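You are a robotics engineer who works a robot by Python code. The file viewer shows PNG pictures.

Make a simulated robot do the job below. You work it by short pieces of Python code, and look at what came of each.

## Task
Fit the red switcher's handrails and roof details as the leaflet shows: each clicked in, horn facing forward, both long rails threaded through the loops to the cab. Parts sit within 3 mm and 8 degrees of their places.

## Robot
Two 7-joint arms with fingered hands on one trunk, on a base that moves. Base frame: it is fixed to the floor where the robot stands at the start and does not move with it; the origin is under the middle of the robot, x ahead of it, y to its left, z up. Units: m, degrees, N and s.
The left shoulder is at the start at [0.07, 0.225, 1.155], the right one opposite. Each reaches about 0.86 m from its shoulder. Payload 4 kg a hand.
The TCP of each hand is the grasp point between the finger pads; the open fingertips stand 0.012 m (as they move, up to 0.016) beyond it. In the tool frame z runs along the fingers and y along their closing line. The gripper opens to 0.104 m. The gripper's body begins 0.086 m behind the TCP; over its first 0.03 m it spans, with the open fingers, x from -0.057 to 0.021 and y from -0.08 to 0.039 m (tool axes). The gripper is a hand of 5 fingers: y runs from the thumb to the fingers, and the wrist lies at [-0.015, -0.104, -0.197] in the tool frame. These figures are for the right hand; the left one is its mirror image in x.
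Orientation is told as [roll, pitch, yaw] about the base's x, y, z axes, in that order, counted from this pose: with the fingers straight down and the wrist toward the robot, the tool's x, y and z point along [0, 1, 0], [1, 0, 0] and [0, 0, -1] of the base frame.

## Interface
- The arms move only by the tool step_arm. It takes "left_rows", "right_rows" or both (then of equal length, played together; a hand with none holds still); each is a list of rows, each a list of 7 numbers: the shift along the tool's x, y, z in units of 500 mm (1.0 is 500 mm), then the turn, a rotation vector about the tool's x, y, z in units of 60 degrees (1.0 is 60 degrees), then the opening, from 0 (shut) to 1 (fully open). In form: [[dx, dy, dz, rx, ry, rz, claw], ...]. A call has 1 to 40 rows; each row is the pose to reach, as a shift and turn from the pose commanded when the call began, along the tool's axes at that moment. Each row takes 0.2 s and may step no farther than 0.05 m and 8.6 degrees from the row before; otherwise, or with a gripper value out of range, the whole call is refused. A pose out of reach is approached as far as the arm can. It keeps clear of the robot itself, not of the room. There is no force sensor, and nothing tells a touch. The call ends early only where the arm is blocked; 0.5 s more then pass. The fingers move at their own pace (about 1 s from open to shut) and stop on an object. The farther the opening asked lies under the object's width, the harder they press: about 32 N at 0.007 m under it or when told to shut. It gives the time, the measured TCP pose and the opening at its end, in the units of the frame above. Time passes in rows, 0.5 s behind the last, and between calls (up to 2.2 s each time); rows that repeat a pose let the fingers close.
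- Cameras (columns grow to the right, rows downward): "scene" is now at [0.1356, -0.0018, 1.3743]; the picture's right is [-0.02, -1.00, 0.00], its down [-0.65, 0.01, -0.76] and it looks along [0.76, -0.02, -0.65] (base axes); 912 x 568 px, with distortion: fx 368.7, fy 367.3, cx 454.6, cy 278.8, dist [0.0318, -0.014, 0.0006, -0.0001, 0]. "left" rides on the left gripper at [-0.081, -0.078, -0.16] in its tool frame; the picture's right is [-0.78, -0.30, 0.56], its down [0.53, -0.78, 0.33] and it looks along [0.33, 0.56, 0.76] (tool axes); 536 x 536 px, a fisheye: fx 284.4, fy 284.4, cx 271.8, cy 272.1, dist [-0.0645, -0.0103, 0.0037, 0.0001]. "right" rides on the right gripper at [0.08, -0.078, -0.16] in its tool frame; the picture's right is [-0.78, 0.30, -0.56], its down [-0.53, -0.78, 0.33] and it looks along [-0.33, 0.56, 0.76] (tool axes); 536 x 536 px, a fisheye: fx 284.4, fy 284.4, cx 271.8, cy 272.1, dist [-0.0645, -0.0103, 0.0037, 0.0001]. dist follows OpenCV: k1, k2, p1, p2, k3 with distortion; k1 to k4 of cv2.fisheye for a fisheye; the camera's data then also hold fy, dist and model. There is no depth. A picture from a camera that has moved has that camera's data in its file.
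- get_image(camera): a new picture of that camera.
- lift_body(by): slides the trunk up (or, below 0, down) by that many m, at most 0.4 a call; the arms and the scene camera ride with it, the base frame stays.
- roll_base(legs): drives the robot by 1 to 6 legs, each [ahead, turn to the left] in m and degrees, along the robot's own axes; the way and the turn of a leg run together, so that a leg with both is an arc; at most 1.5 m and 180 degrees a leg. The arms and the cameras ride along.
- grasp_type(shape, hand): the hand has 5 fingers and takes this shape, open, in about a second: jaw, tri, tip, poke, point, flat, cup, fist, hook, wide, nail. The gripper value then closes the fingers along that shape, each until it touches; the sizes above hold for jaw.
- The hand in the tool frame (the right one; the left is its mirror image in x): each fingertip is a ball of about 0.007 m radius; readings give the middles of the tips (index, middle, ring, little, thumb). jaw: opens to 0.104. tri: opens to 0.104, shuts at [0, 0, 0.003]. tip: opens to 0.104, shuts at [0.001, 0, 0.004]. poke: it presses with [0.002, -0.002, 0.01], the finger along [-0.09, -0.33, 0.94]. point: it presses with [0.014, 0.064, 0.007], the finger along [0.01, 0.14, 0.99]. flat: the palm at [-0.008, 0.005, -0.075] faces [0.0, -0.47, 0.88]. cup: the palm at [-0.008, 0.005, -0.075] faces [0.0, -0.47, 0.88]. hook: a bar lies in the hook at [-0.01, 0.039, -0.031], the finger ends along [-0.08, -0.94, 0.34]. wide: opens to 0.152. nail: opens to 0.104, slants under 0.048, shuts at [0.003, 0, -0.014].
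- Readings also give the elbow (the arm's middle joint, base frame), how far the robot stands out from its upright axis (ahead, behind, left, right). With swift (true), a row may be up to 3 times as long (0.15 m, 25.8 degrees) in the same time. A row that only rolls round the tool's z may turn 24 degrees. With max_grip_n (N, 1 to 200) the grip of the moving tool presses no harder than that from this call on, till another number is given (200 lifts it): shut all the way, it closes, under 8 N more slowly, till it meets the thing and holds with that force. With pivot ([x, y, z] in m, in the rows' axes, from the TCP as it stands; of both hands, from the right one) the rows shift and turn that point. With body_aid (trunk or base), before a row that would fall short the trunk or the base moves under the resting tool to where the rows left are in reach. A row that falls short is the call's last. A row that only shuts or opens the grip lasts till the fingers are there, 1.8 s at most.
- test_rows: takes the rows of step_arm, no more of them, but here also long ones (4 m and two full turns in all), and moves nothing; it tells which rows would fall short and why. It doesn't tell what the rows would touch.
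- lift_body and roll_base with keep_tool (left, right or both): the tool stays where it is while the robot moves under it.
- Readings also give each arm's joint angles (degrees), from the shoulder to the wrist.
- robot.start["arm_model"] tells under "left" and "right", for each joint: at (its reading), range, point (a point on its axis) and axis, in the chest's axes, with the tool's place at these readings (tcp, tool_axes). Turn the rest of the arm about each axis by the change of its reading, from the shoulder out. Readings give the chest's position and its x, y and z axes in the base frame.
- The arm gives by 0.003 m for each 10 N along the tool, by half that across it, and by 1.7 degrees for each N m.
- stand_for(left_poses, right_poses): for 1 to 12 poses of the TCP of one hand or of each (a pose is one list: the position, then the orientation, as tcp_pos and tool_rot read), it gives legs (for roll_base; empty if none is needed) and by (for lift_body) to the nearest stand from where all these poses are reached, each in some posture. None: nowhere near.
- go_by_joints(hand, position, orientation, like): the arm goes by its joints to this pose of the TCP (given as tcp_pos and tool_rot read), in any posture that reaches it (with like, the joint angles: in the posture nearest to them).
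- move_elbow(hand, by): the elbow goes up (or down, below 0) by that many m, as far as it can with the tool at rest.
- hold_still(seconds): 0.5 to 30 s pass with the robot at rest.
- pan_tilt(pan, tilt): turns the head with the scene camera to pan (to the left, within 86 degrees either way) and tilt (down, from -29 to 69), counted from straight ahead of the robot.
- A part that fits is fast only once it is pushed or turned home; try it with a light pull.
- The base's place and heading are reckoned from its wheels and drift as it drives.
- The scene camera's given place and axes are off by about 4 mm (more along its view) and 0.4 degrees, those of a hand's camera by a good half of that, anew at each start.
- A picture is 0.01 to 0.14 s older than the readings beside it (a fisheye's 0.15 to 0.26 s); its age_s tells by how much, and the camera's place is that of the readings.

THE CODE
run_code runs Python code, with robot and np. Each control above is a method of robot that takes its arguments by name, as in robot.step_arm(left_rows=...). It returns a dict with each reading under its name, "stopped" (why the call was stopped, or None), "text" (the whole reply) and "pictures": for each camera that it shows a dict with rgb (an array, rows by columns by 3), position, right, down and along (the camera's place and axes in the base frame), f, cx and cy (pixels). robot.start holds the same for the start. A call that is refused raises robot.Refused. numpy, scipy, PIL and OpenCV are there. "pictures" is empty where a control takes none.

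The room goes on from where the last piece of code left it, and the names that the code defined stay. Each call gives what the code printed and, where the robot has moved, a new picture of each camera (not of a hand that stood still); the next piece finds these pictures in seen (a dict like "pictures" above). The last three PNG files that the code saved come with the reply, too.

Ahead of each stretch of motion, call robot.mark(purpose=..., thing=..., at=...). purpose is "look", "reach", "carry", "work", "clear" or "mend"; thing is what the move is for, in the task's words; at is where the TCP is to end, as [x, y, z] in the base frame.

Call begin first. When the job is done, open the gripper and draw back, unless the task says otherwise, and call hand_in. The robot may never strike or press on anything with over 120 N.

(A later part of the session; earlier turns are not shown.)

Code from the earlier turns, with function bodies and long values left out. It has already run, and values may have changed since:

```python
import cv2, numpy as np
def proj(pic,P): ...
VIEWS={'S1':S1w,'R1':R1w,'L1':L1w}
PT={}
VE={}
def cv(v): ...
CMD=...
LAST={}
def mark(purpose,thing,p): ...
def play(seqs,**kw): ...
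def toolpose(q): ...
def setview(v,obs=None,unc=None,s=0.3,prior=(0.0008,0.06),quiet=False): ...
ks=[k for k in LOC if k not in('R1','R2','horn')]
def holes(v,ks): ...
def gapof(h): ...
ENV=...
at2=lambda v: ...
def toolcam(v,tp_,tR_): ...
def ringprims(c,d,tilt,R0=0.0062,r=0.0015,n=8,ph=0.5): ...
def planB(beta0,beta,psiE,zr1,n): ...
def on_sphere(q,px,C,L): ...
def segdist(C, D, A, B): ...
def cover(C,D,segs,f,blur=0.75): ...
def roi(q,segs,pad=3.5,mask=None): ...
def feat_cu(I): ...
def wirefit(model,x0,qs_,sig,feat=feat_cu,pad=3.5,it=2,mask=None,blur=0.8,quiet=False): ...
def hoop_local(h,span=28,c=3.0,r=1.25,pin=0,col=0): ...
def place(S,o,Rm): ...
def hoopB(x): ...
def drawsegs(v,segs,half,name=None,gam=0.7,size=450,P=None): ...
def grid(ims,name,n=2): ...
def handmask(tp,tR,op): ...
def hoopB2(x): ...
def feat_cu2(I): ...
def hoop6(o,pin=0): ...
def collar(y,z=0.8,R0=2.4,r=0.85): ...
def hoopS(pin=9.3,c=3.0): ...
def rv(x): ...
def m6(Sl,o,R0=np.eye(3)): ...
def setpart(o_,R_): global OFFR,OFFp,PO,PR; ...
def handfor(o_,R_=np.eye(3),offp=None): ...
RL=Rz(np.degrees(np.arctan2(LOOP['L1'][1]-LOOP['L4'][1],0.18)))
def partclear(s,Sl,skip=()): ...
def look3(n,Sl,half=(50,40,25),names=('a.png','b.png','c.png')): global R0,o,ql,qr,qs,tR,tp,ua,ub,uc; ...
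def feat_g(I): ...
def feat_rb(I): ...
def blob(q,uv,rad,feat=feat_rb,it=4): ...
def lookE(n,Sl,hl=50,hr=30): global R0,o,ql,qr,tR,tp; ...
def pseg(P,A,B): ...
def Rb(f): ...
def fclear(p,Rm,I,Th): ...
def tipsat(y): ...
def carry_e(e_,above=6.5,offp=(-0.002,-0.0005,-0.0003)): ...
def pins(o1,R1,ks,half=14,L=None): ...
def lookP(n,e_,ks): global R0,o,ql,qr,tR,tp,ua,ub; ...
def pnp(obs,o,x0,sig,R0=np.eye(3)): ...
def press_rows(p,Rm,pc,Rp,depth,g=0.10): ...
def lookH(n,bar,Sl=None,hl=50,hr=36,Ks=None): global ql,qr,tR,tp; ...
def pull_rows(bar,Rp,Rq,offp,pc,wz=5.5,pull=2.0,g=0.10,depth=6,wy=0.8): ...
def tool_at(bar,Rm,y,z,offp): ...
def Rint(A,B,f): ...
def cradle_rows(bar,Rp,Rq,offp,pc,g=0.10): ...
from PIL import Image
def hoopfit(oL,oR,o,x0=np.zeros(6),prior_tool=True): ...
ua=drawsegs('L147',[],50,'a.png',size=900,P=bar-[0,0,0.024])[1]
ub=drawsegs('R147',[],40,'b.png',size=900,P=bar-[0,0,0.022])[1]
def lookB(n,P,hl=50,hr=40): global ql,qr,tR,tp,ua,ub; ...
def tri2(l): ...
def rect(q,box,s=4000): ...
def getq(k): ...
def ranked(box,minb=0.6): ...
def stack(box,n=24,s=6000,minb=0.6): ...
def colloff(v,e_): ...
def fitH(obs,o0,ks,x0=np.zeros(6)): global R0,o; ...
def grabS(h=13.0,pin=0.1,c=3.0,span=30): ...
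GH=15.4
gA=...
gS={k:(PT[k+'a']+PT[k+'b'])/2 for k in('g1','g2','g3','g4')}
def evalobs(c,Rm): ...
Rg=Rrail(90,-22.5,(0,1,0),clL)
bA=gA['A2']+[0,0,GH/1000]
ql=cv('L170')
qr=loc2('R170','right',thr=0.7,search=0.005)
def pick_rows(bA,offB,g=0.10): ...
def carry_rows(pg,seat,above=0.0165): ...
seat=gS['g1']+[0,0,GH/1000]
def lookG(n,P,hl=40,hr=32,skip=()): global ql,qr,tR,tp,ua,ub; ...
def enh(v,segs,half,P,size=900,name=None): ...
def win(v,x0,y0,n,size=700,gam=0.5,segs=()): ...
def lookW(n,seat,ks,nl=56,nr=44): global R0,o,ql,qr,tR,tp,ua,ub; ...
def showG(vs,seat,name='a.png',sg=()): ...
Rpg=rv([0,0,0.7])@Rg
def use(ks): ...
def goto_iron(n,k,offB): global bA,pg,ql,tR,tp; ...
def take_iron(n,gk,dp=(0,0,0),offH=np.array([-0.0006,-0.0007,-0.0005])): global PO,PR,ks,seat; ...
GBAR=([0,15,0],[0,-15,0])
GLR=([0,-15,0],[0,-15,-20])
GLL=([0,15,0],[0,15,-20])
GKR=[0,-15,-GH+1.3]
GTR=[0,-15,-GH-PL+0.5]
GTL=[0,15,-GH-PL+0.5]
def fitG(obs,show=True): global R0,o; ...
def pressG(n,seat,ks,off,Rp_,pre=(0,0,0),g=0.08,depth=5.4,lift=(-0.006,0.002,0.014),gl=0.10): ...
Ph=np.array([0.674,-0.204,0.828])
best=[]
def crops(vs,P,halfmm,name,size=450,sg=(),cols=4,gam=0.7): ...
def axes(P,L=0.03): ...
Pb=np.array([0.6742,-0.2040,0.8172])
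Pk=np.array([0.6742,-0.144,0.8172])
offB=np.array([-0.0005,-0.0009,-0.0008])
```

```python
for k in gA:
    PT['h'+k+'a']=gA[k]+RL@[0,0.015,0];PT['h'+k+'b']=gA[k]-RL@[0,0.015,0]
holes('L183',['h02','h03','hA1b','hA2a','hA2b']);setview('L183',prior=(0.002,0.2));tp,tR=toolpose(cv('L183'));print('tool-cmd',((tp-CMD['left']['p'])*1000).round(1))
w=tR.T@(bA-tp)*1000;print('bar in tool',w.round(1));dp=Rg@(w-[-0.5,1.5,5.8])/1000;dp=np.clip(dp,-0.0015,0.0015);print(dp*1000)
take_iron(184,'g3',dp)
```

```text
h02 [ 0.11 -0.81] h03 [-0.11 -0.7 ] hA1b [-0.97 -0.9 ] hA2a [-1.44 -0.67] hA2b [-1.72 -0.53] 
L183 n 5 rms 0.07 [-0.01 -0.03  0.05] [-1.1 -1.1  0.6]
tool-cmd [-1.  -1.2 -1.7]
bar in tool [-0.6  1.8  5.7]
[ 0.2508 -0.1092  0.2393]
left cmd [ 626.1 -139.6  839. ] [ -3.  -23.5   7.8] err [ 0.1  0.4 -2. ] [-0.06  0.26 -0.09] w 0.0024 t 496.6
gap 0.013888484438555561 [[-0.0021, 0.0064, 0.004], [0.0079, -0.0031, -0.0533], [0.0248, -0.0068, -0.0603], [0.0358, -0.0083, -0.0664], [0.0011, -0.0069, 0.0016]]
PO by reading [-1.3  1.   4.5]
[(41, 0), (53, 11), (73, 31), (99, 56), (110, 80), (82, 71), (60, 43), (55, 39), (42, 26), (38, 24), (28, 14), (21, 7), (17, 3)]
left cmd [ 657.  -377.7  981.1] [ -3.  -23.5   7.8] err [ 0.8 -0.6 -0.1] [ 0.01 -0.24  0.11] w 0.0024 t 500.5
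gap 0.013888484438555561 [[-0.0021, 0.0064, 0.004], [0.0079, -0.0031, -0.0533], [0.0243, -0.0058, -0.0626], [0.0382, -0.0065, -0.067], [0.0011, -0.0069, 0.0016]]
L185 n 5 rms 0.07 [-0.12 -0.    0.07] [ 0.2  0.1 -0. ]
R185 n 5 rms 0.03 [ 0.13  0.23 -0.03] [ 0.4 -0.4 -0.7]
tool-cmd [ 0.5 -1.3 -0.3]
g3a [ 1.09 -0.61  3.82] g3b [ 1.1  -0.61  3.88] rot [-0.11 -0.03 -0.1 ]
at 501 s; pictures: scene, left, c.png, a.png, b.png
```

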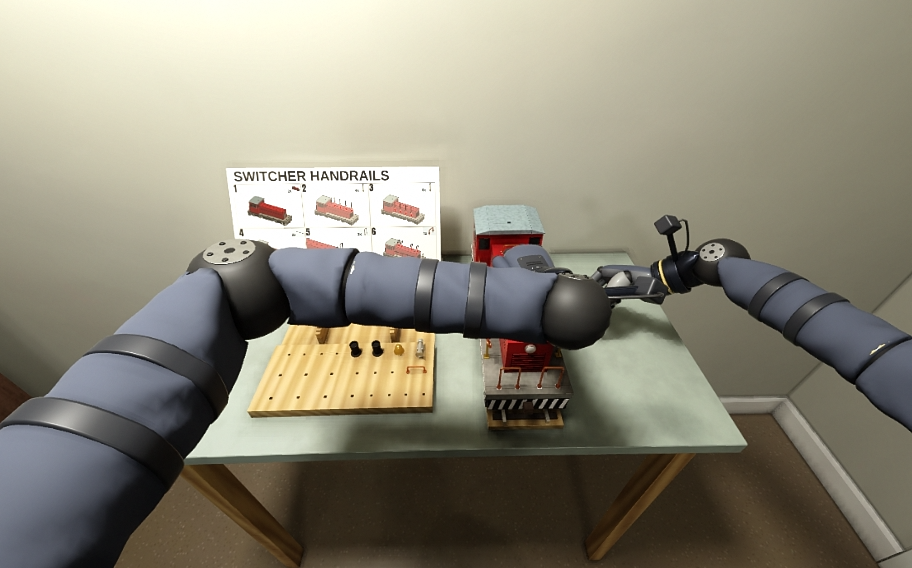

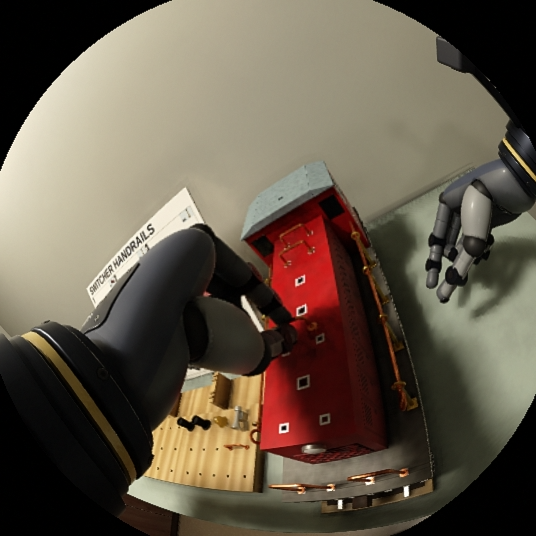

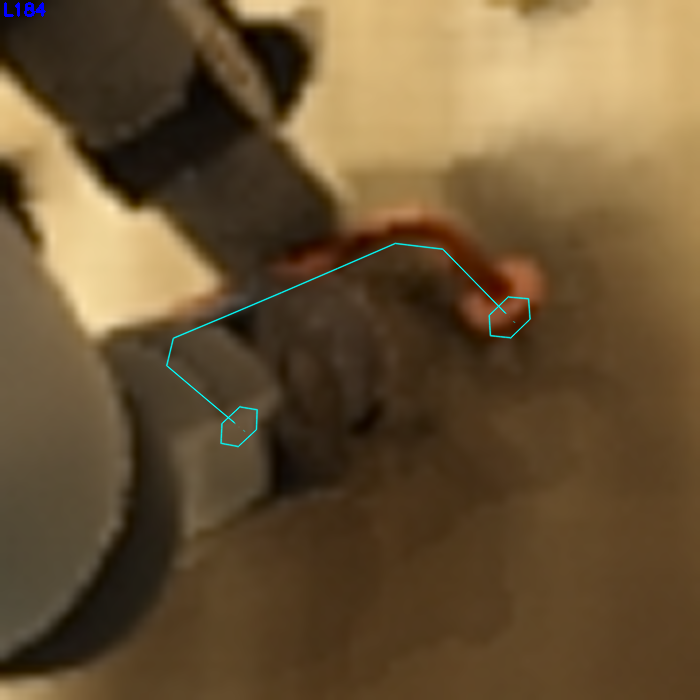

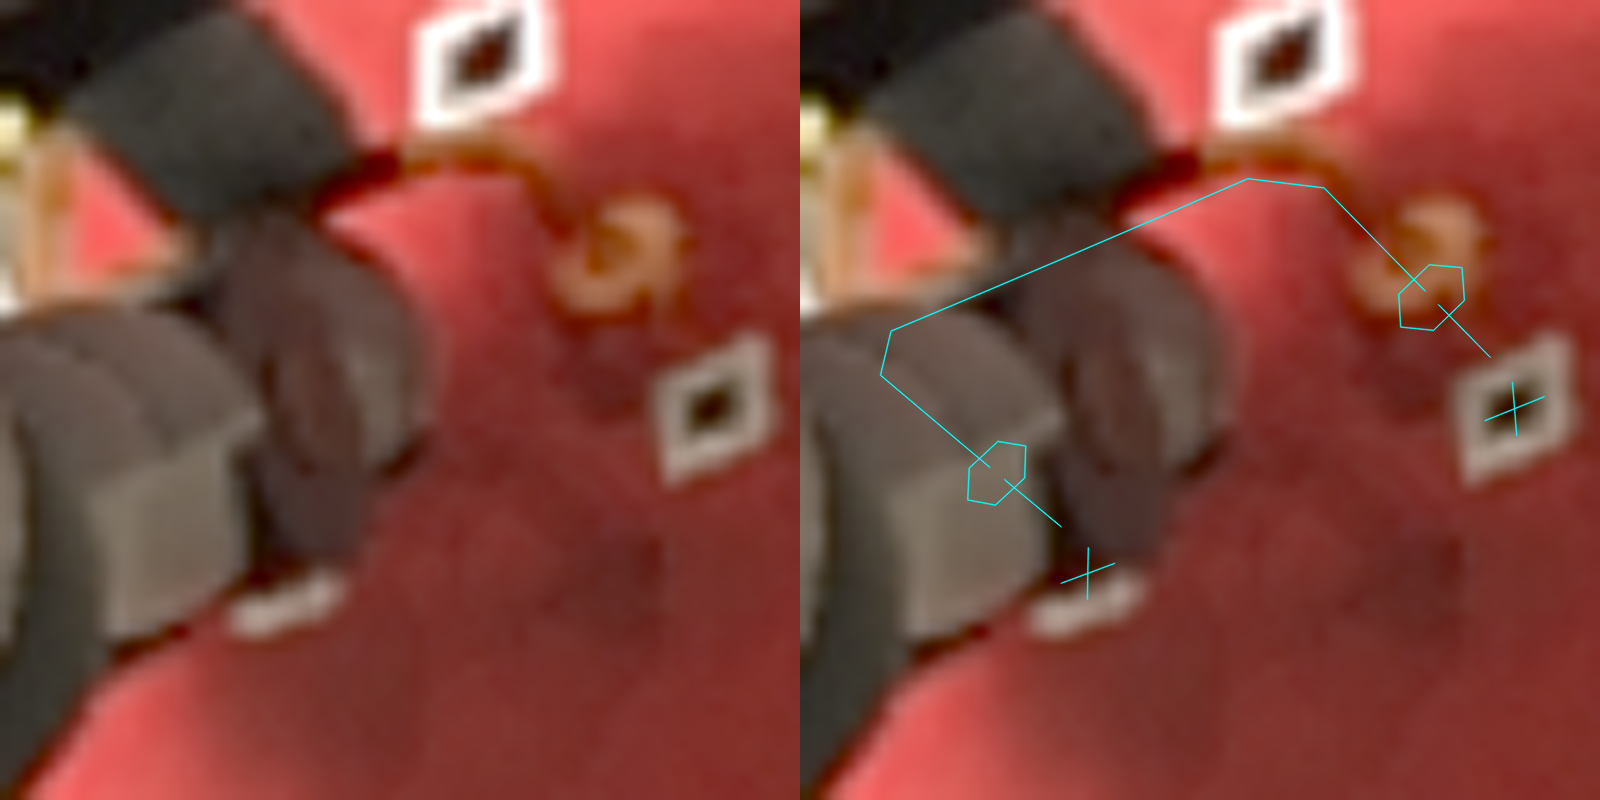

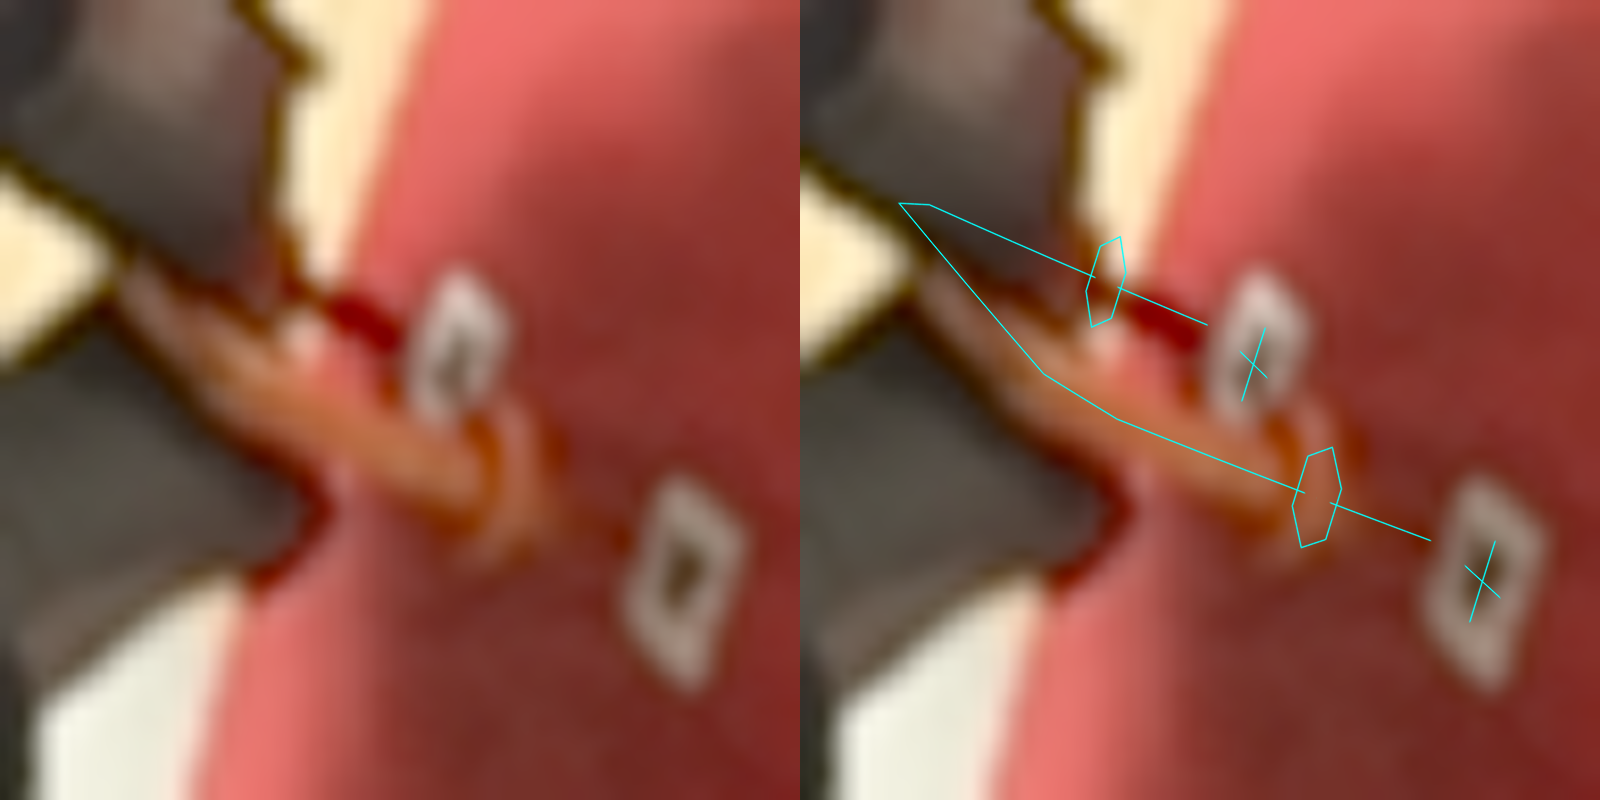

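```python
fitG([(ql,GBAR,ua(350,185),0.4),(ql,GLR,ua(555,205),0.5),(ql,GKR,ua(617,257),0.3),(ql,GTR,ua(680,322),0.8),
(qr,GBAR,ub(165,325),0.7),(qr,GLR,ub(400,455),0.3),(qr,GKR,ub(503,483),0.4),(qr,GLL,ub(360,317),0.3),(qr,GTL,ub(388,335),0.5),(qr,GTR,ub(612,533),0.8)])
```

```text
pnp [-0.13 -0.45  1.77 -2.31 -0.12  1.25] sd [0.37 0.29 0.27 0.98 1.31 0.65] res [-1.1  0.6  0.9  1.   0.4 -0.2  1.1  0.8 -4.  -0.3 -0.2  0.  -0.6 -1.3 -0.5]
g3a [ 0.69 -1.95  5.01] g3b [ 1.35 -1.91  6.28] rot [-2.42 -0.15  1.15]
in tool [-0.7  1.7  3.7]
at 501 s; pictures: a.png
```

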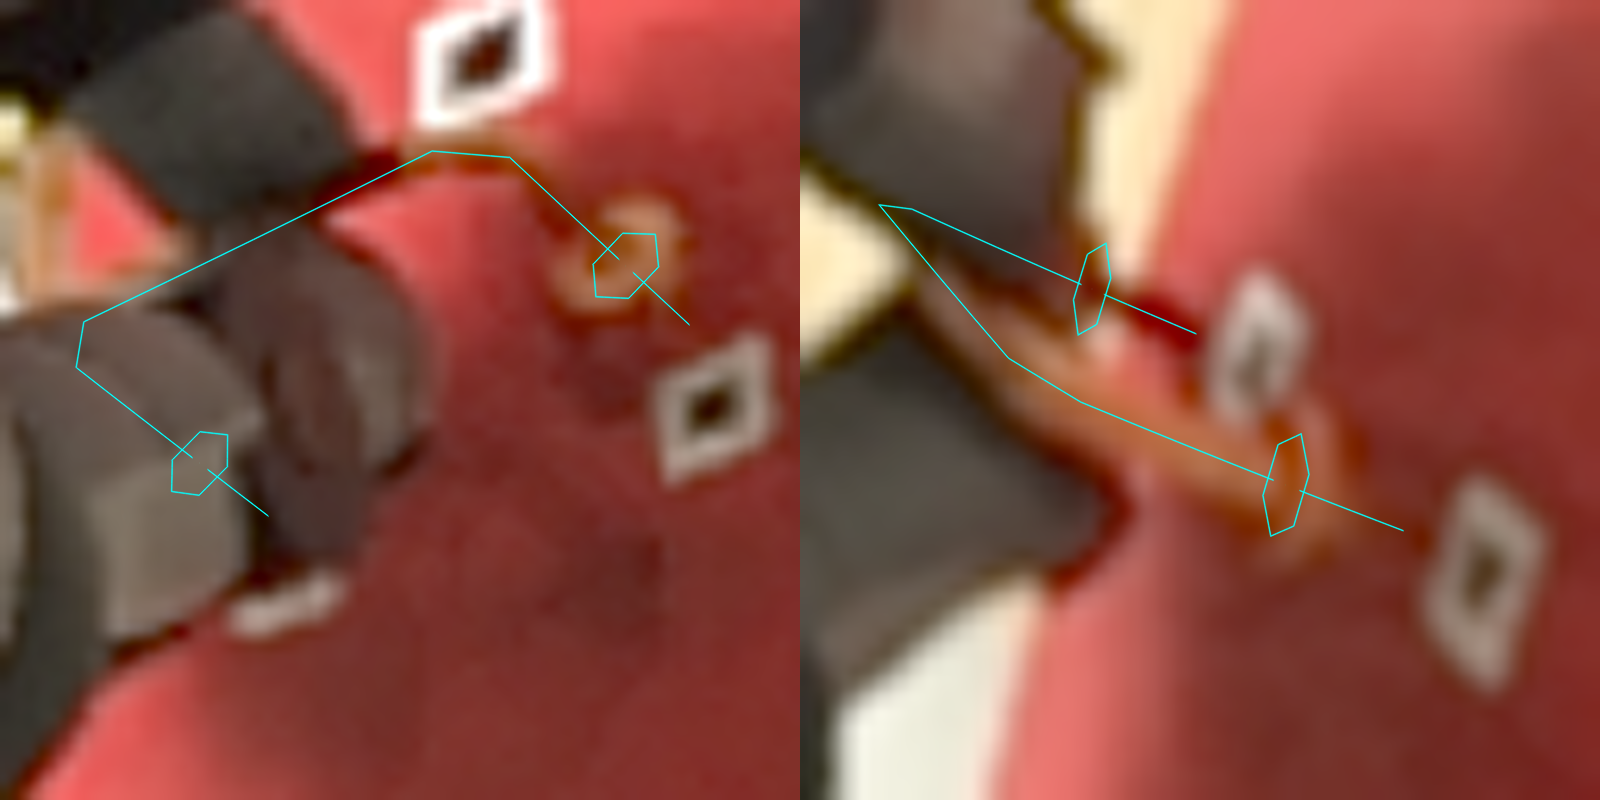

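```python
s2=gS['g2']+[0,0,GH/1000]
showG(['L182','L185','L181','R182','R185','R181'],s2,'b.png',sg=place(grabS(GH,0.1),s2,RL))
PO=np.array([-0.0002,0.0012,0.0054]);PR=Rg.T@RL
GKRl=[0,-15,-GH+2.0];GKRr=[0,-15,-GH+0.8]
fitG([(ql,GBAR,ua(350,185),0.4),(ql,GLR,ua(555,205),0.5),(ql,GKRl,ua(617,257),0.3),(ql,GTR,ua(680,322),0.8),
(qr,GBAR,ub(165,325),0.7),(qr,GLR,ub(400,455),0.3),(qr,GKRr,ub(503,483),0.4),(qr,GLL,ub(360,317),0.3),(qr,GTL,ub(388,335),0.5),(qr,GTR,ub(612,533),0.8)])
```

```text
pnp [-0.1  -0.61  1.6  -1.63 -0.02  1.26] sd [0.39 0.27 0.27 0.93 1.41 0.65] res [-1.8  0.8 -0.   0.1  0.6  0.2  1.3  0.8 -1.7  0.6 -0.2 -0.1 -0.6 -0.9 -0.3]
g3a [ 0.68 -1.84  5.  ] g3b [ 1.35 -1.82  5.91] rot [-1.73 -0.05  1.16]
in tool [-0.9  1.7  3.9]
at 501 s; pictures: b.png, a.png
```

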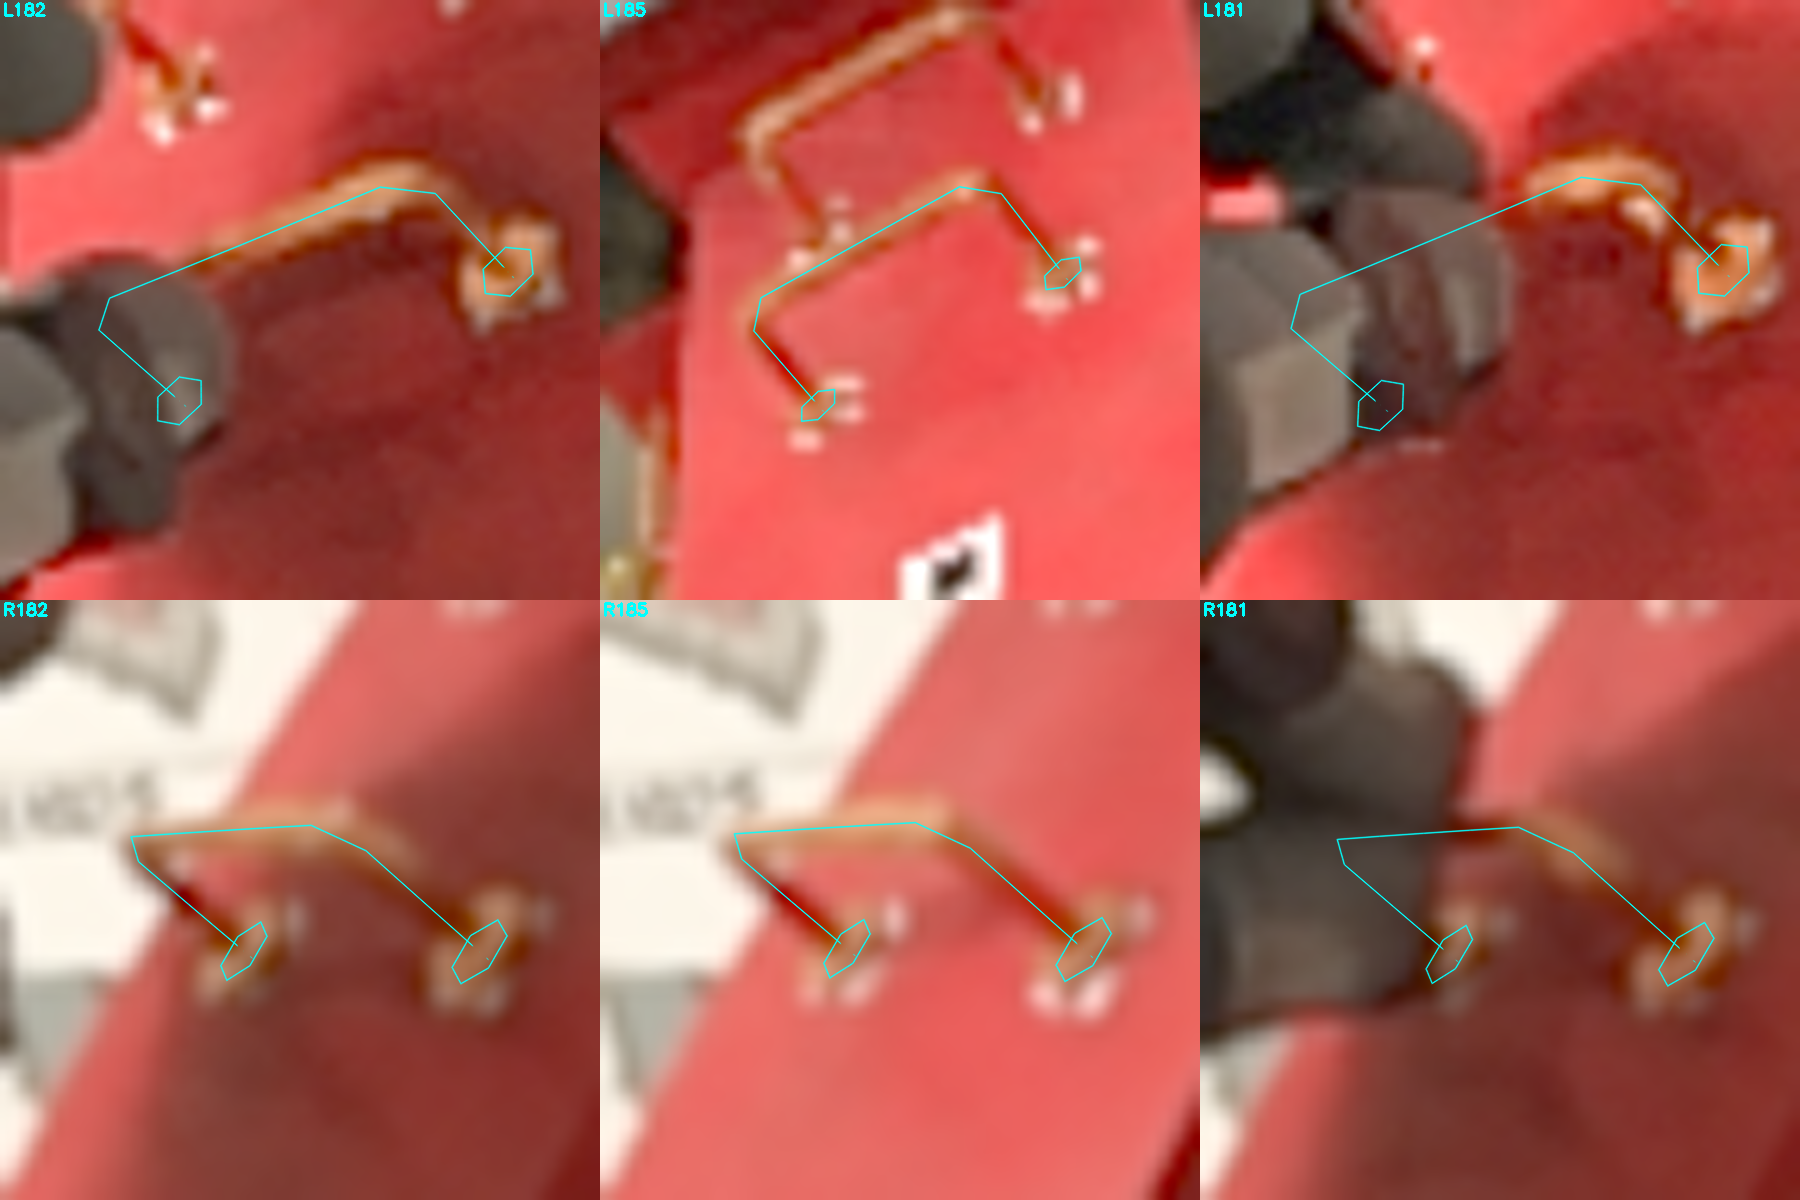

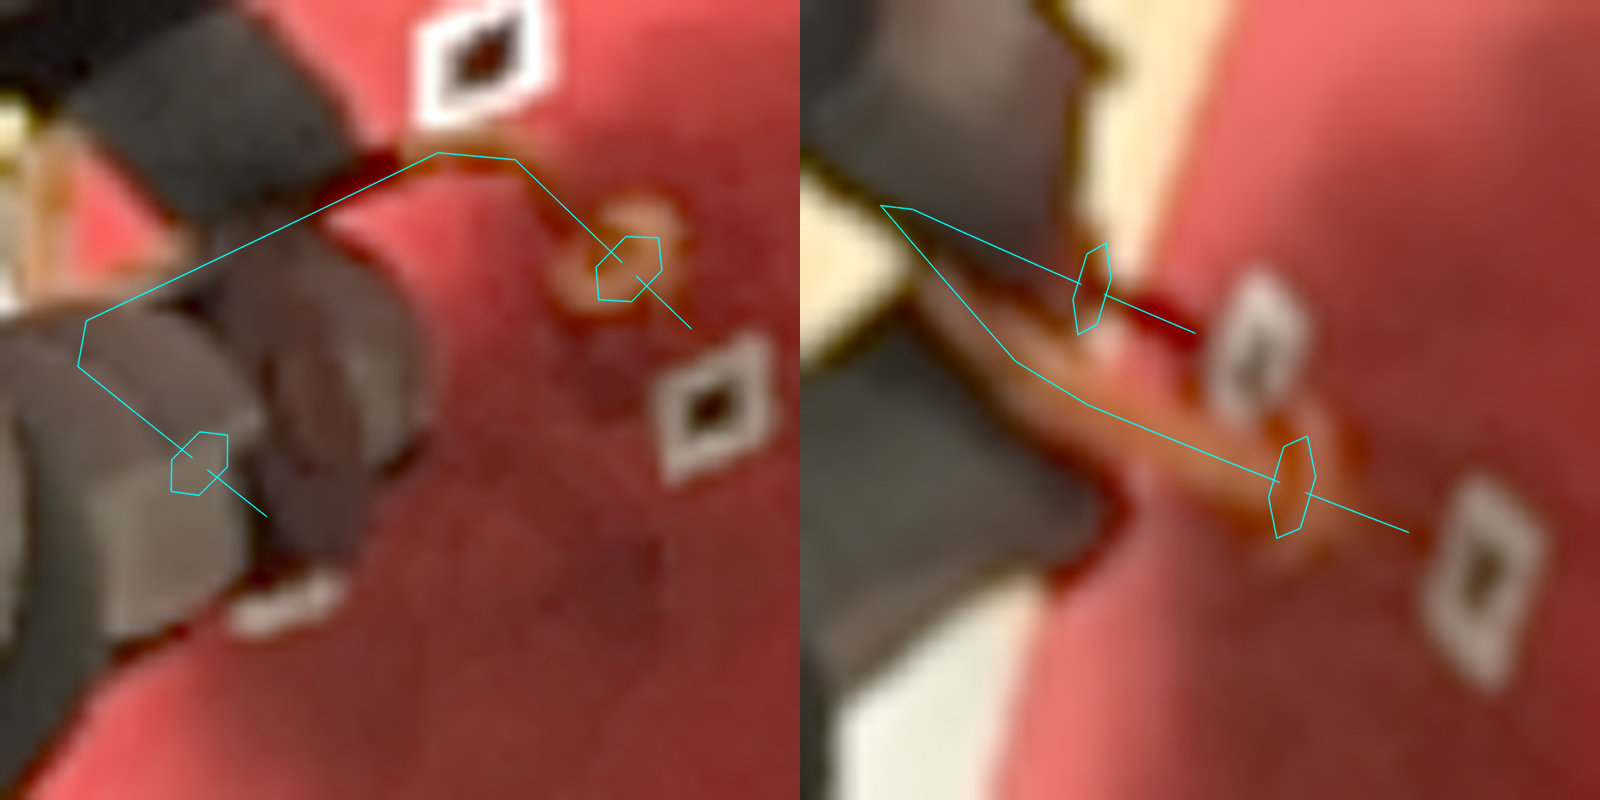

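```python
p0=CMD['left']['p'].copy();Rm=rv([1.0,0,-0.8])@Rg;p1=p0+[-0.0012,0.0013,-0.0030]
mark('carry','grab iron',p1);r=play({'left':[(p1,Rm,0)]*4},max_grip_n=4);print('gap',gapof('left'),LAST['left_fingertips'])
lookW(186,seat,ks,nl=64,nr=48)
```

```text
left cmd [ 655.8 -376.4  978.1] [ -1.9 -23.6   6.6] err [ 0.9  0.4 -0.8] [ 0.   -0.11 -0.16] w 0.0024 t 501.4
gap 0.013888484438555561 [[-0.0021, 0.0064, 0.004], [0.0079, -0.0031, -0.0533], [0.0243, -0.0058, -0.0626], [0.0382, -0.0065, -0.067], [0.0011, -0.0069, 0.0016]]
L186 n 5 rms 0.04 [-0.11 -0.    0.22] [0.1 0.9 0.6]
R186 n 5 rms 0.03 [ 0.11  0.28 -0.06] [ 0.5 -0.4 -0.5]
tool-cmd [-0.3 -0.4 -0.7]
g3a [-1.08  0.75  1.88] g3b [-0.96  0.75  2.16] rot [-0.54 -0.02  0.11]
at 501 s; pictures: scene, left, a.png, b.png
```

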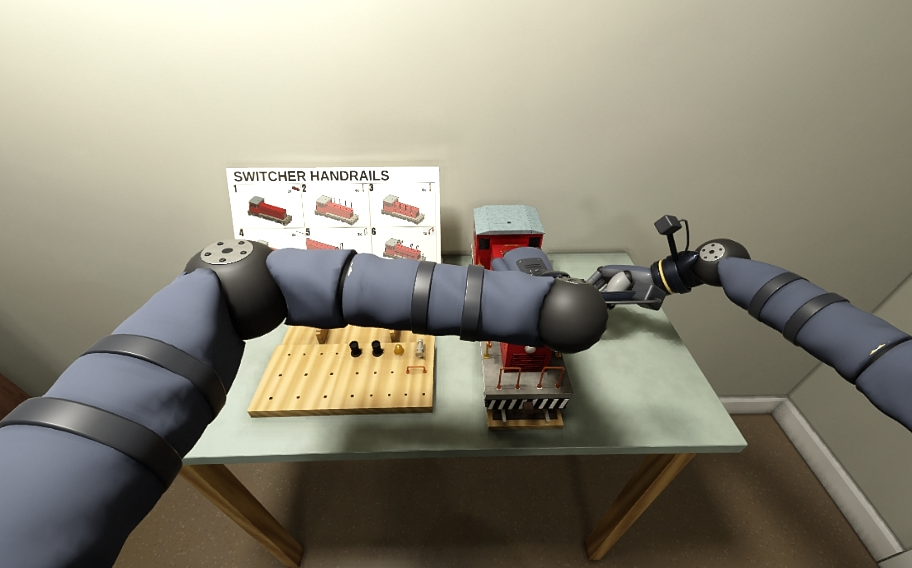

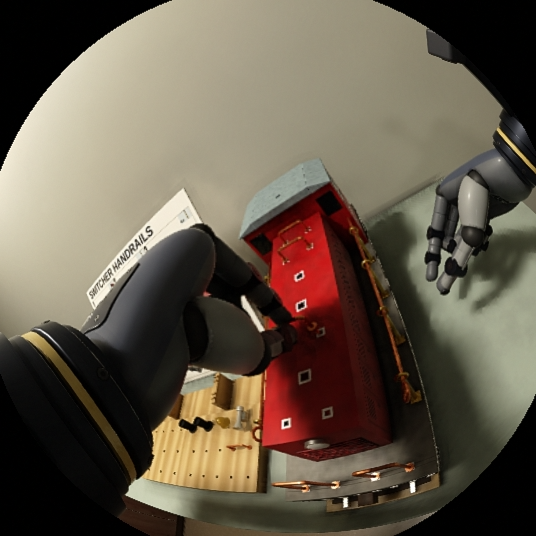

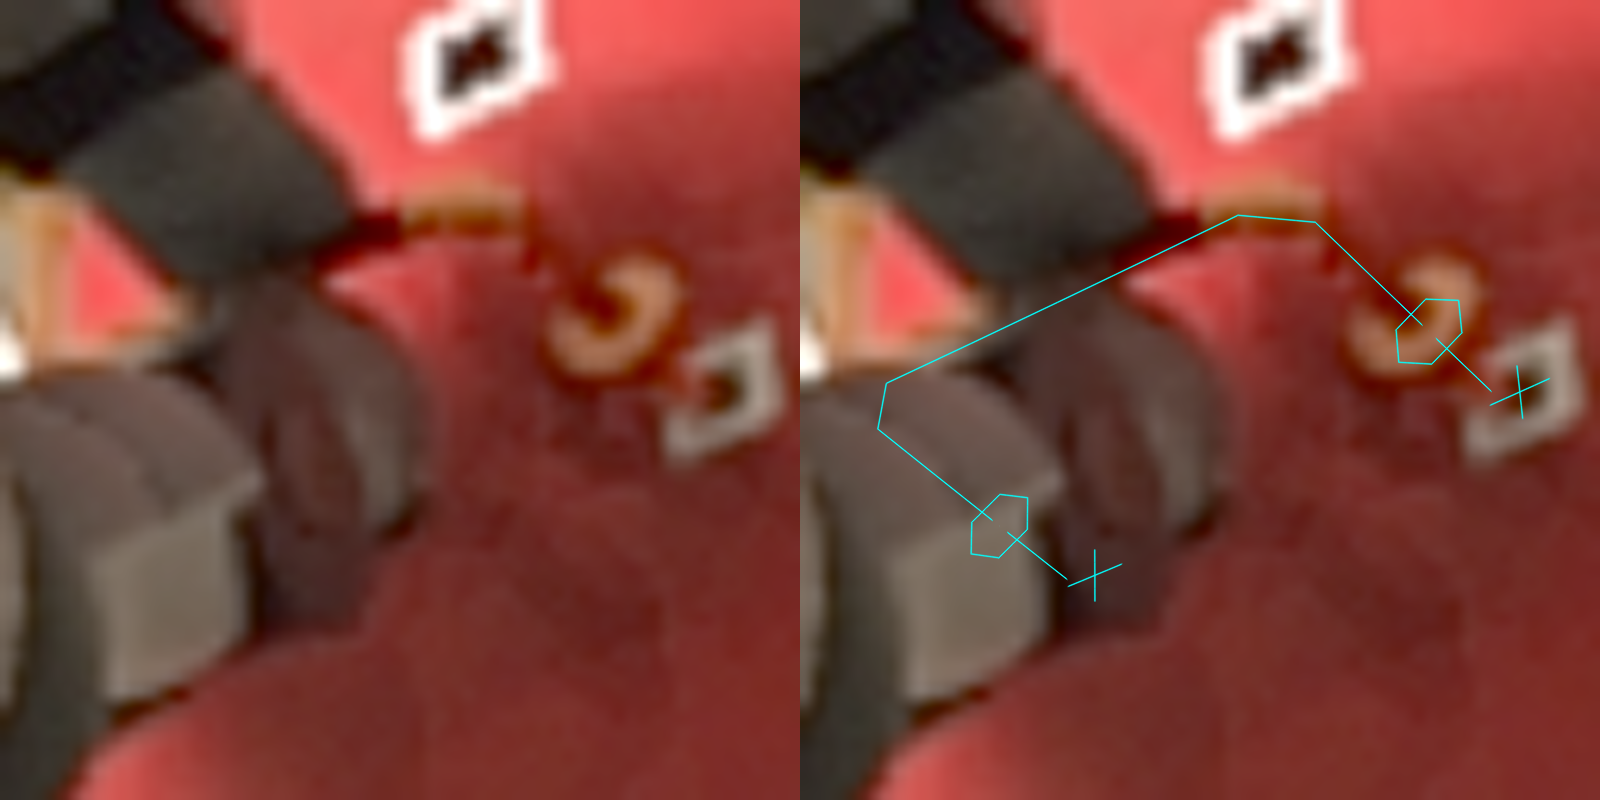

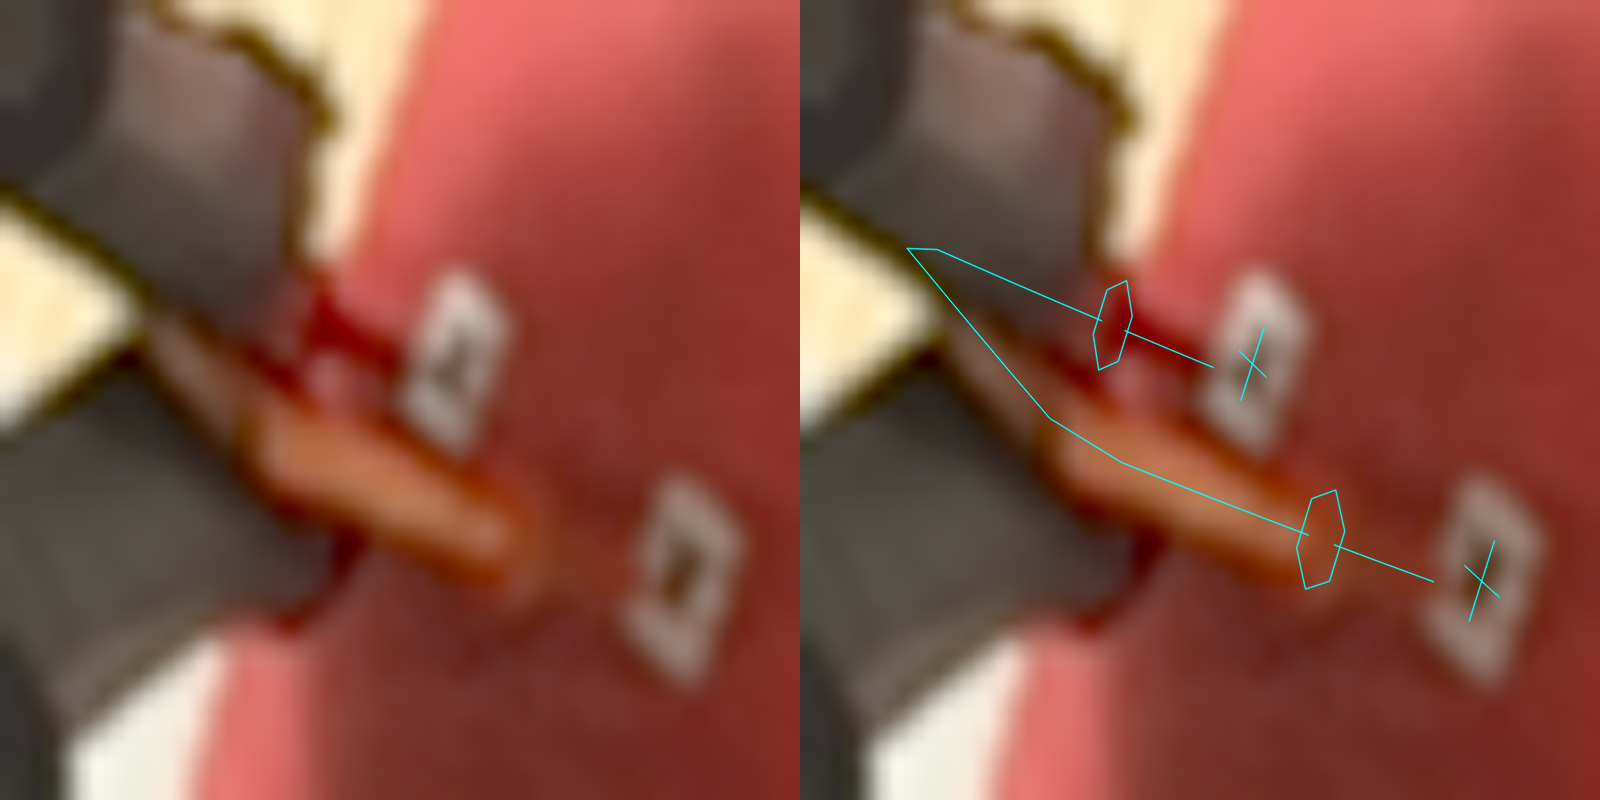

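```python
p0=CMD['left']['p'].copy();p1=p0+[0.0009,-0.0006,0]
S=[(p1-[0,0,z/1000],Rm,0) for z in(0,0.6,2,4,6,6,6)]
mark('carry','grab iron',S[-1][0]);r=play({'left':S},max_grip_n=4);print('gap',gapof('left'),LAST['left_fingertips'])
lookW(187,seat,ks,nl=64,nr=48)
```

```text
left cmd [ 656.7 -377.   972.1] [ -1.9 -23.6   6.6] err [ 0.6 -0.7 -0.8] [ 0.   -0.11 -0.16] w 0.0024 t 502.9
gap 0.013888484438555561 [[-0.0021, 0.0064, 0.004], [0.0079, -0.0031, -0.0533], [0.0243, -0.0058, -0.0626], [0.0382, -0.0065, -0.067], [0.0011, -0.0069, 0.0016]]
L187 n 5 rms 0.03 [-0.06  0.07  0.12] [ 0.4 -0.2  0.4]
R187 n 5 rms 0.03 [ 0.17  0.27 -0.02] [ 0.2 -0.5 -0.6]
tool-cmd [-0.2 -0.7 -0.2]
g3a [-0.03 -0.13 -3.69] g3b [ 0.09 -0.13 -3.39] rot [-0.58 -0.01  0.12]
at 503 s; pictures: scene, left, a.png, b.png
```

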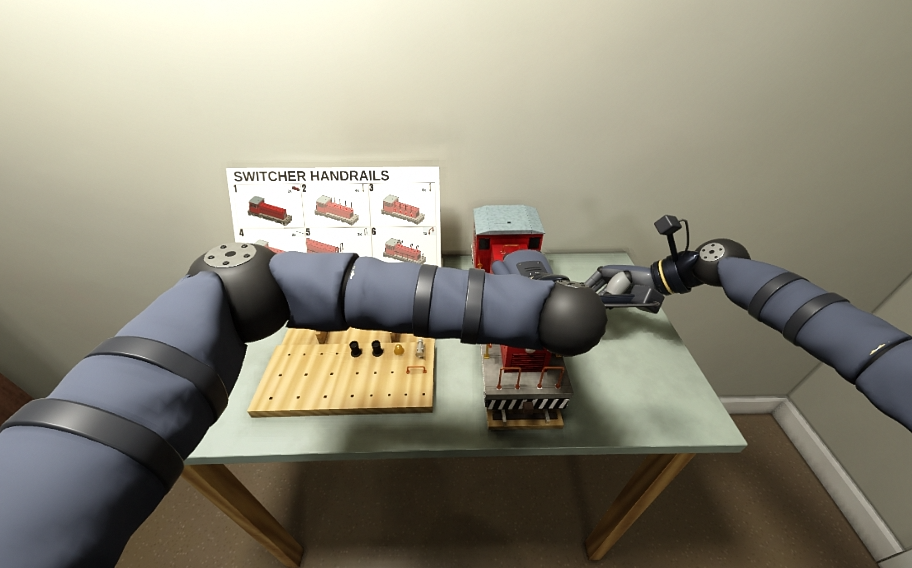

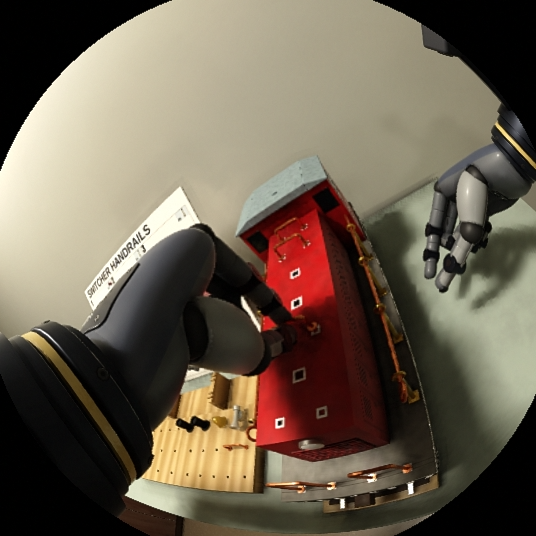

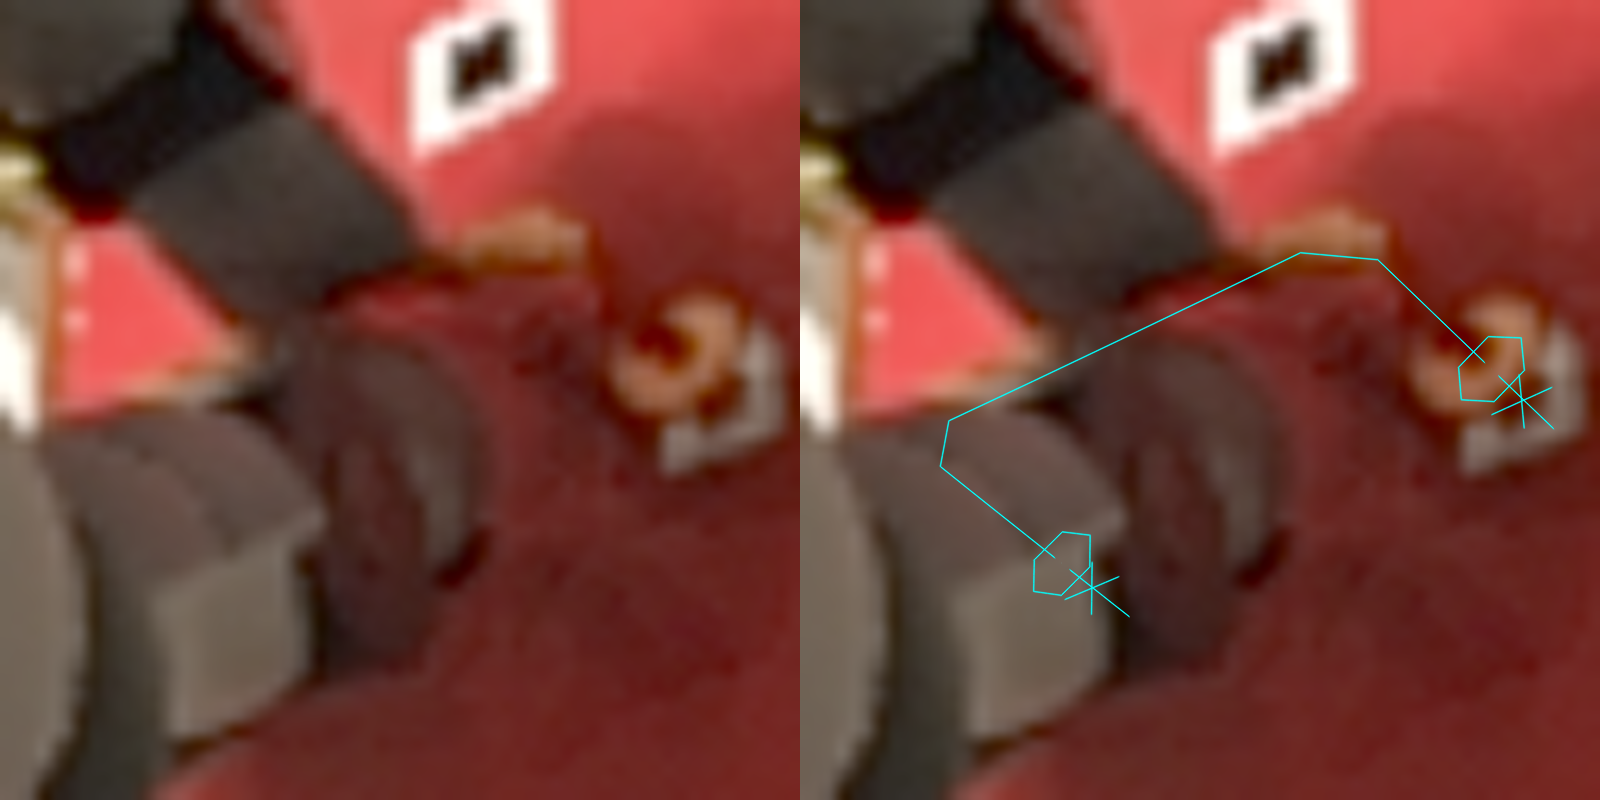

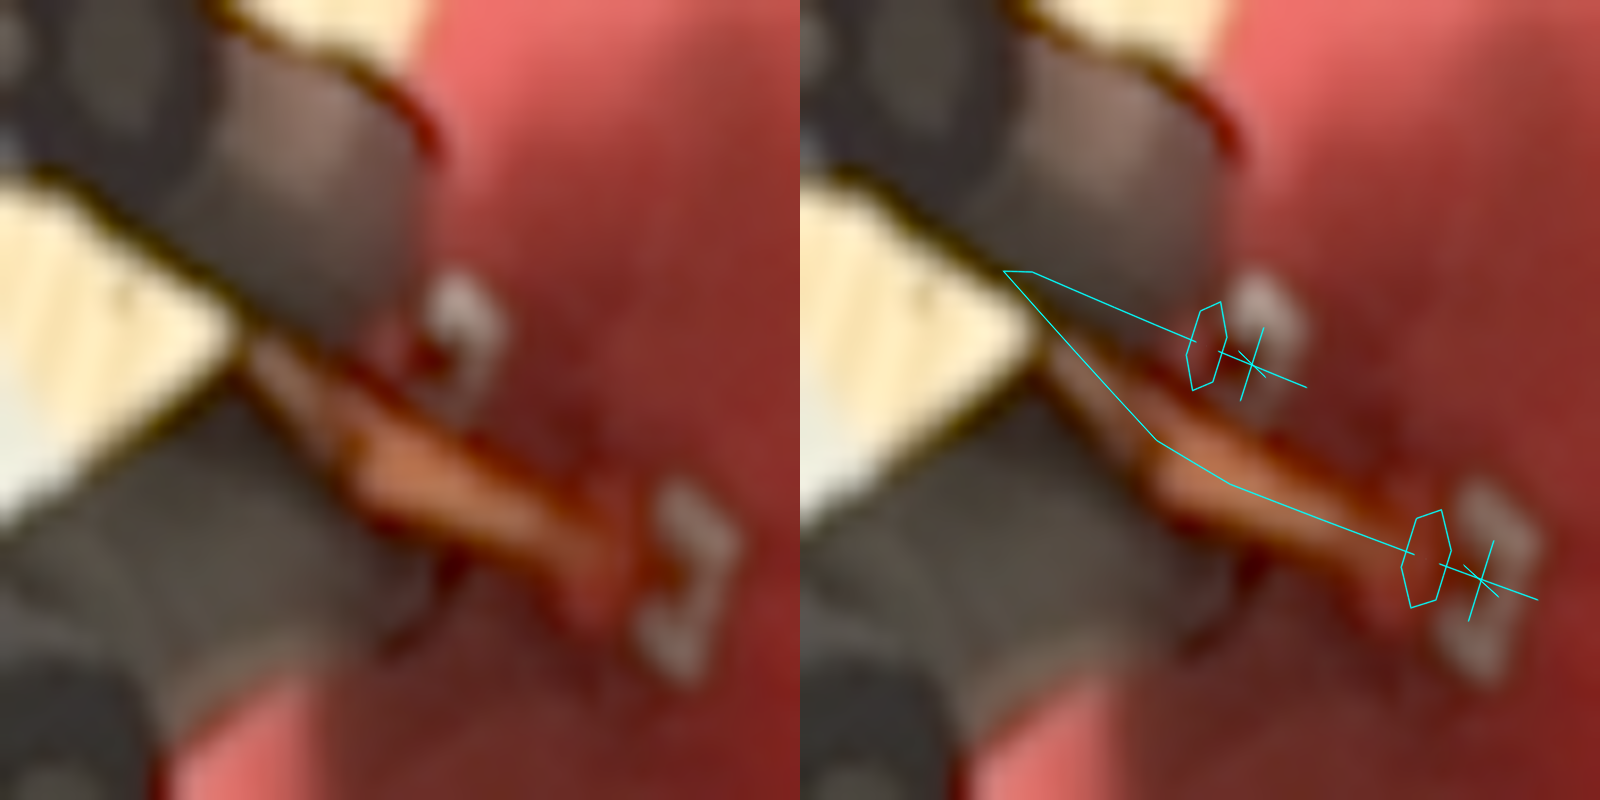

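```python
pressG(188,seat,ks,np.array([-0.0003,-0.0006,-0.0005]),Rpg,pre=(0,0,-1.7))
```

```text
left cmd [ 655.1 -377.2  971.7] [ -3.  -23.5   8.5] err [0.7 0.5 3.8] [-0.32 -0.49 -0.16] w 0.0001 t 507.4
gap 0.0075967098141234805
L188 n 5 rms 0.03 [-0.19  0.2   0.11] [-0.4 -0.2  0.9]
R188 n 5 rms 0.02 [0.08 0.12 0.07] [-0.2  0.1 -0.3]
tool-cmd [-1.  -0.7  4.4] seat in tool [-0.6  1.2 10.9]
left cmd [ 648.2 -375.2  991.1] [ -3.  -23.5   8.5] err [ 1.   1.6 -1.5] [-0.11 -0.05 -0.13] w 0.011 t 509.0
L189 n 5 rms 0.04 [0.02 0.16 0.16] [0.3 0.7 0.8]
R189 n 5 rms 0.03 [-0.    0.17 -0.02] [ 0.7 -0.2  0. ]
at 509 s; pictures: scene, left, a.png
```

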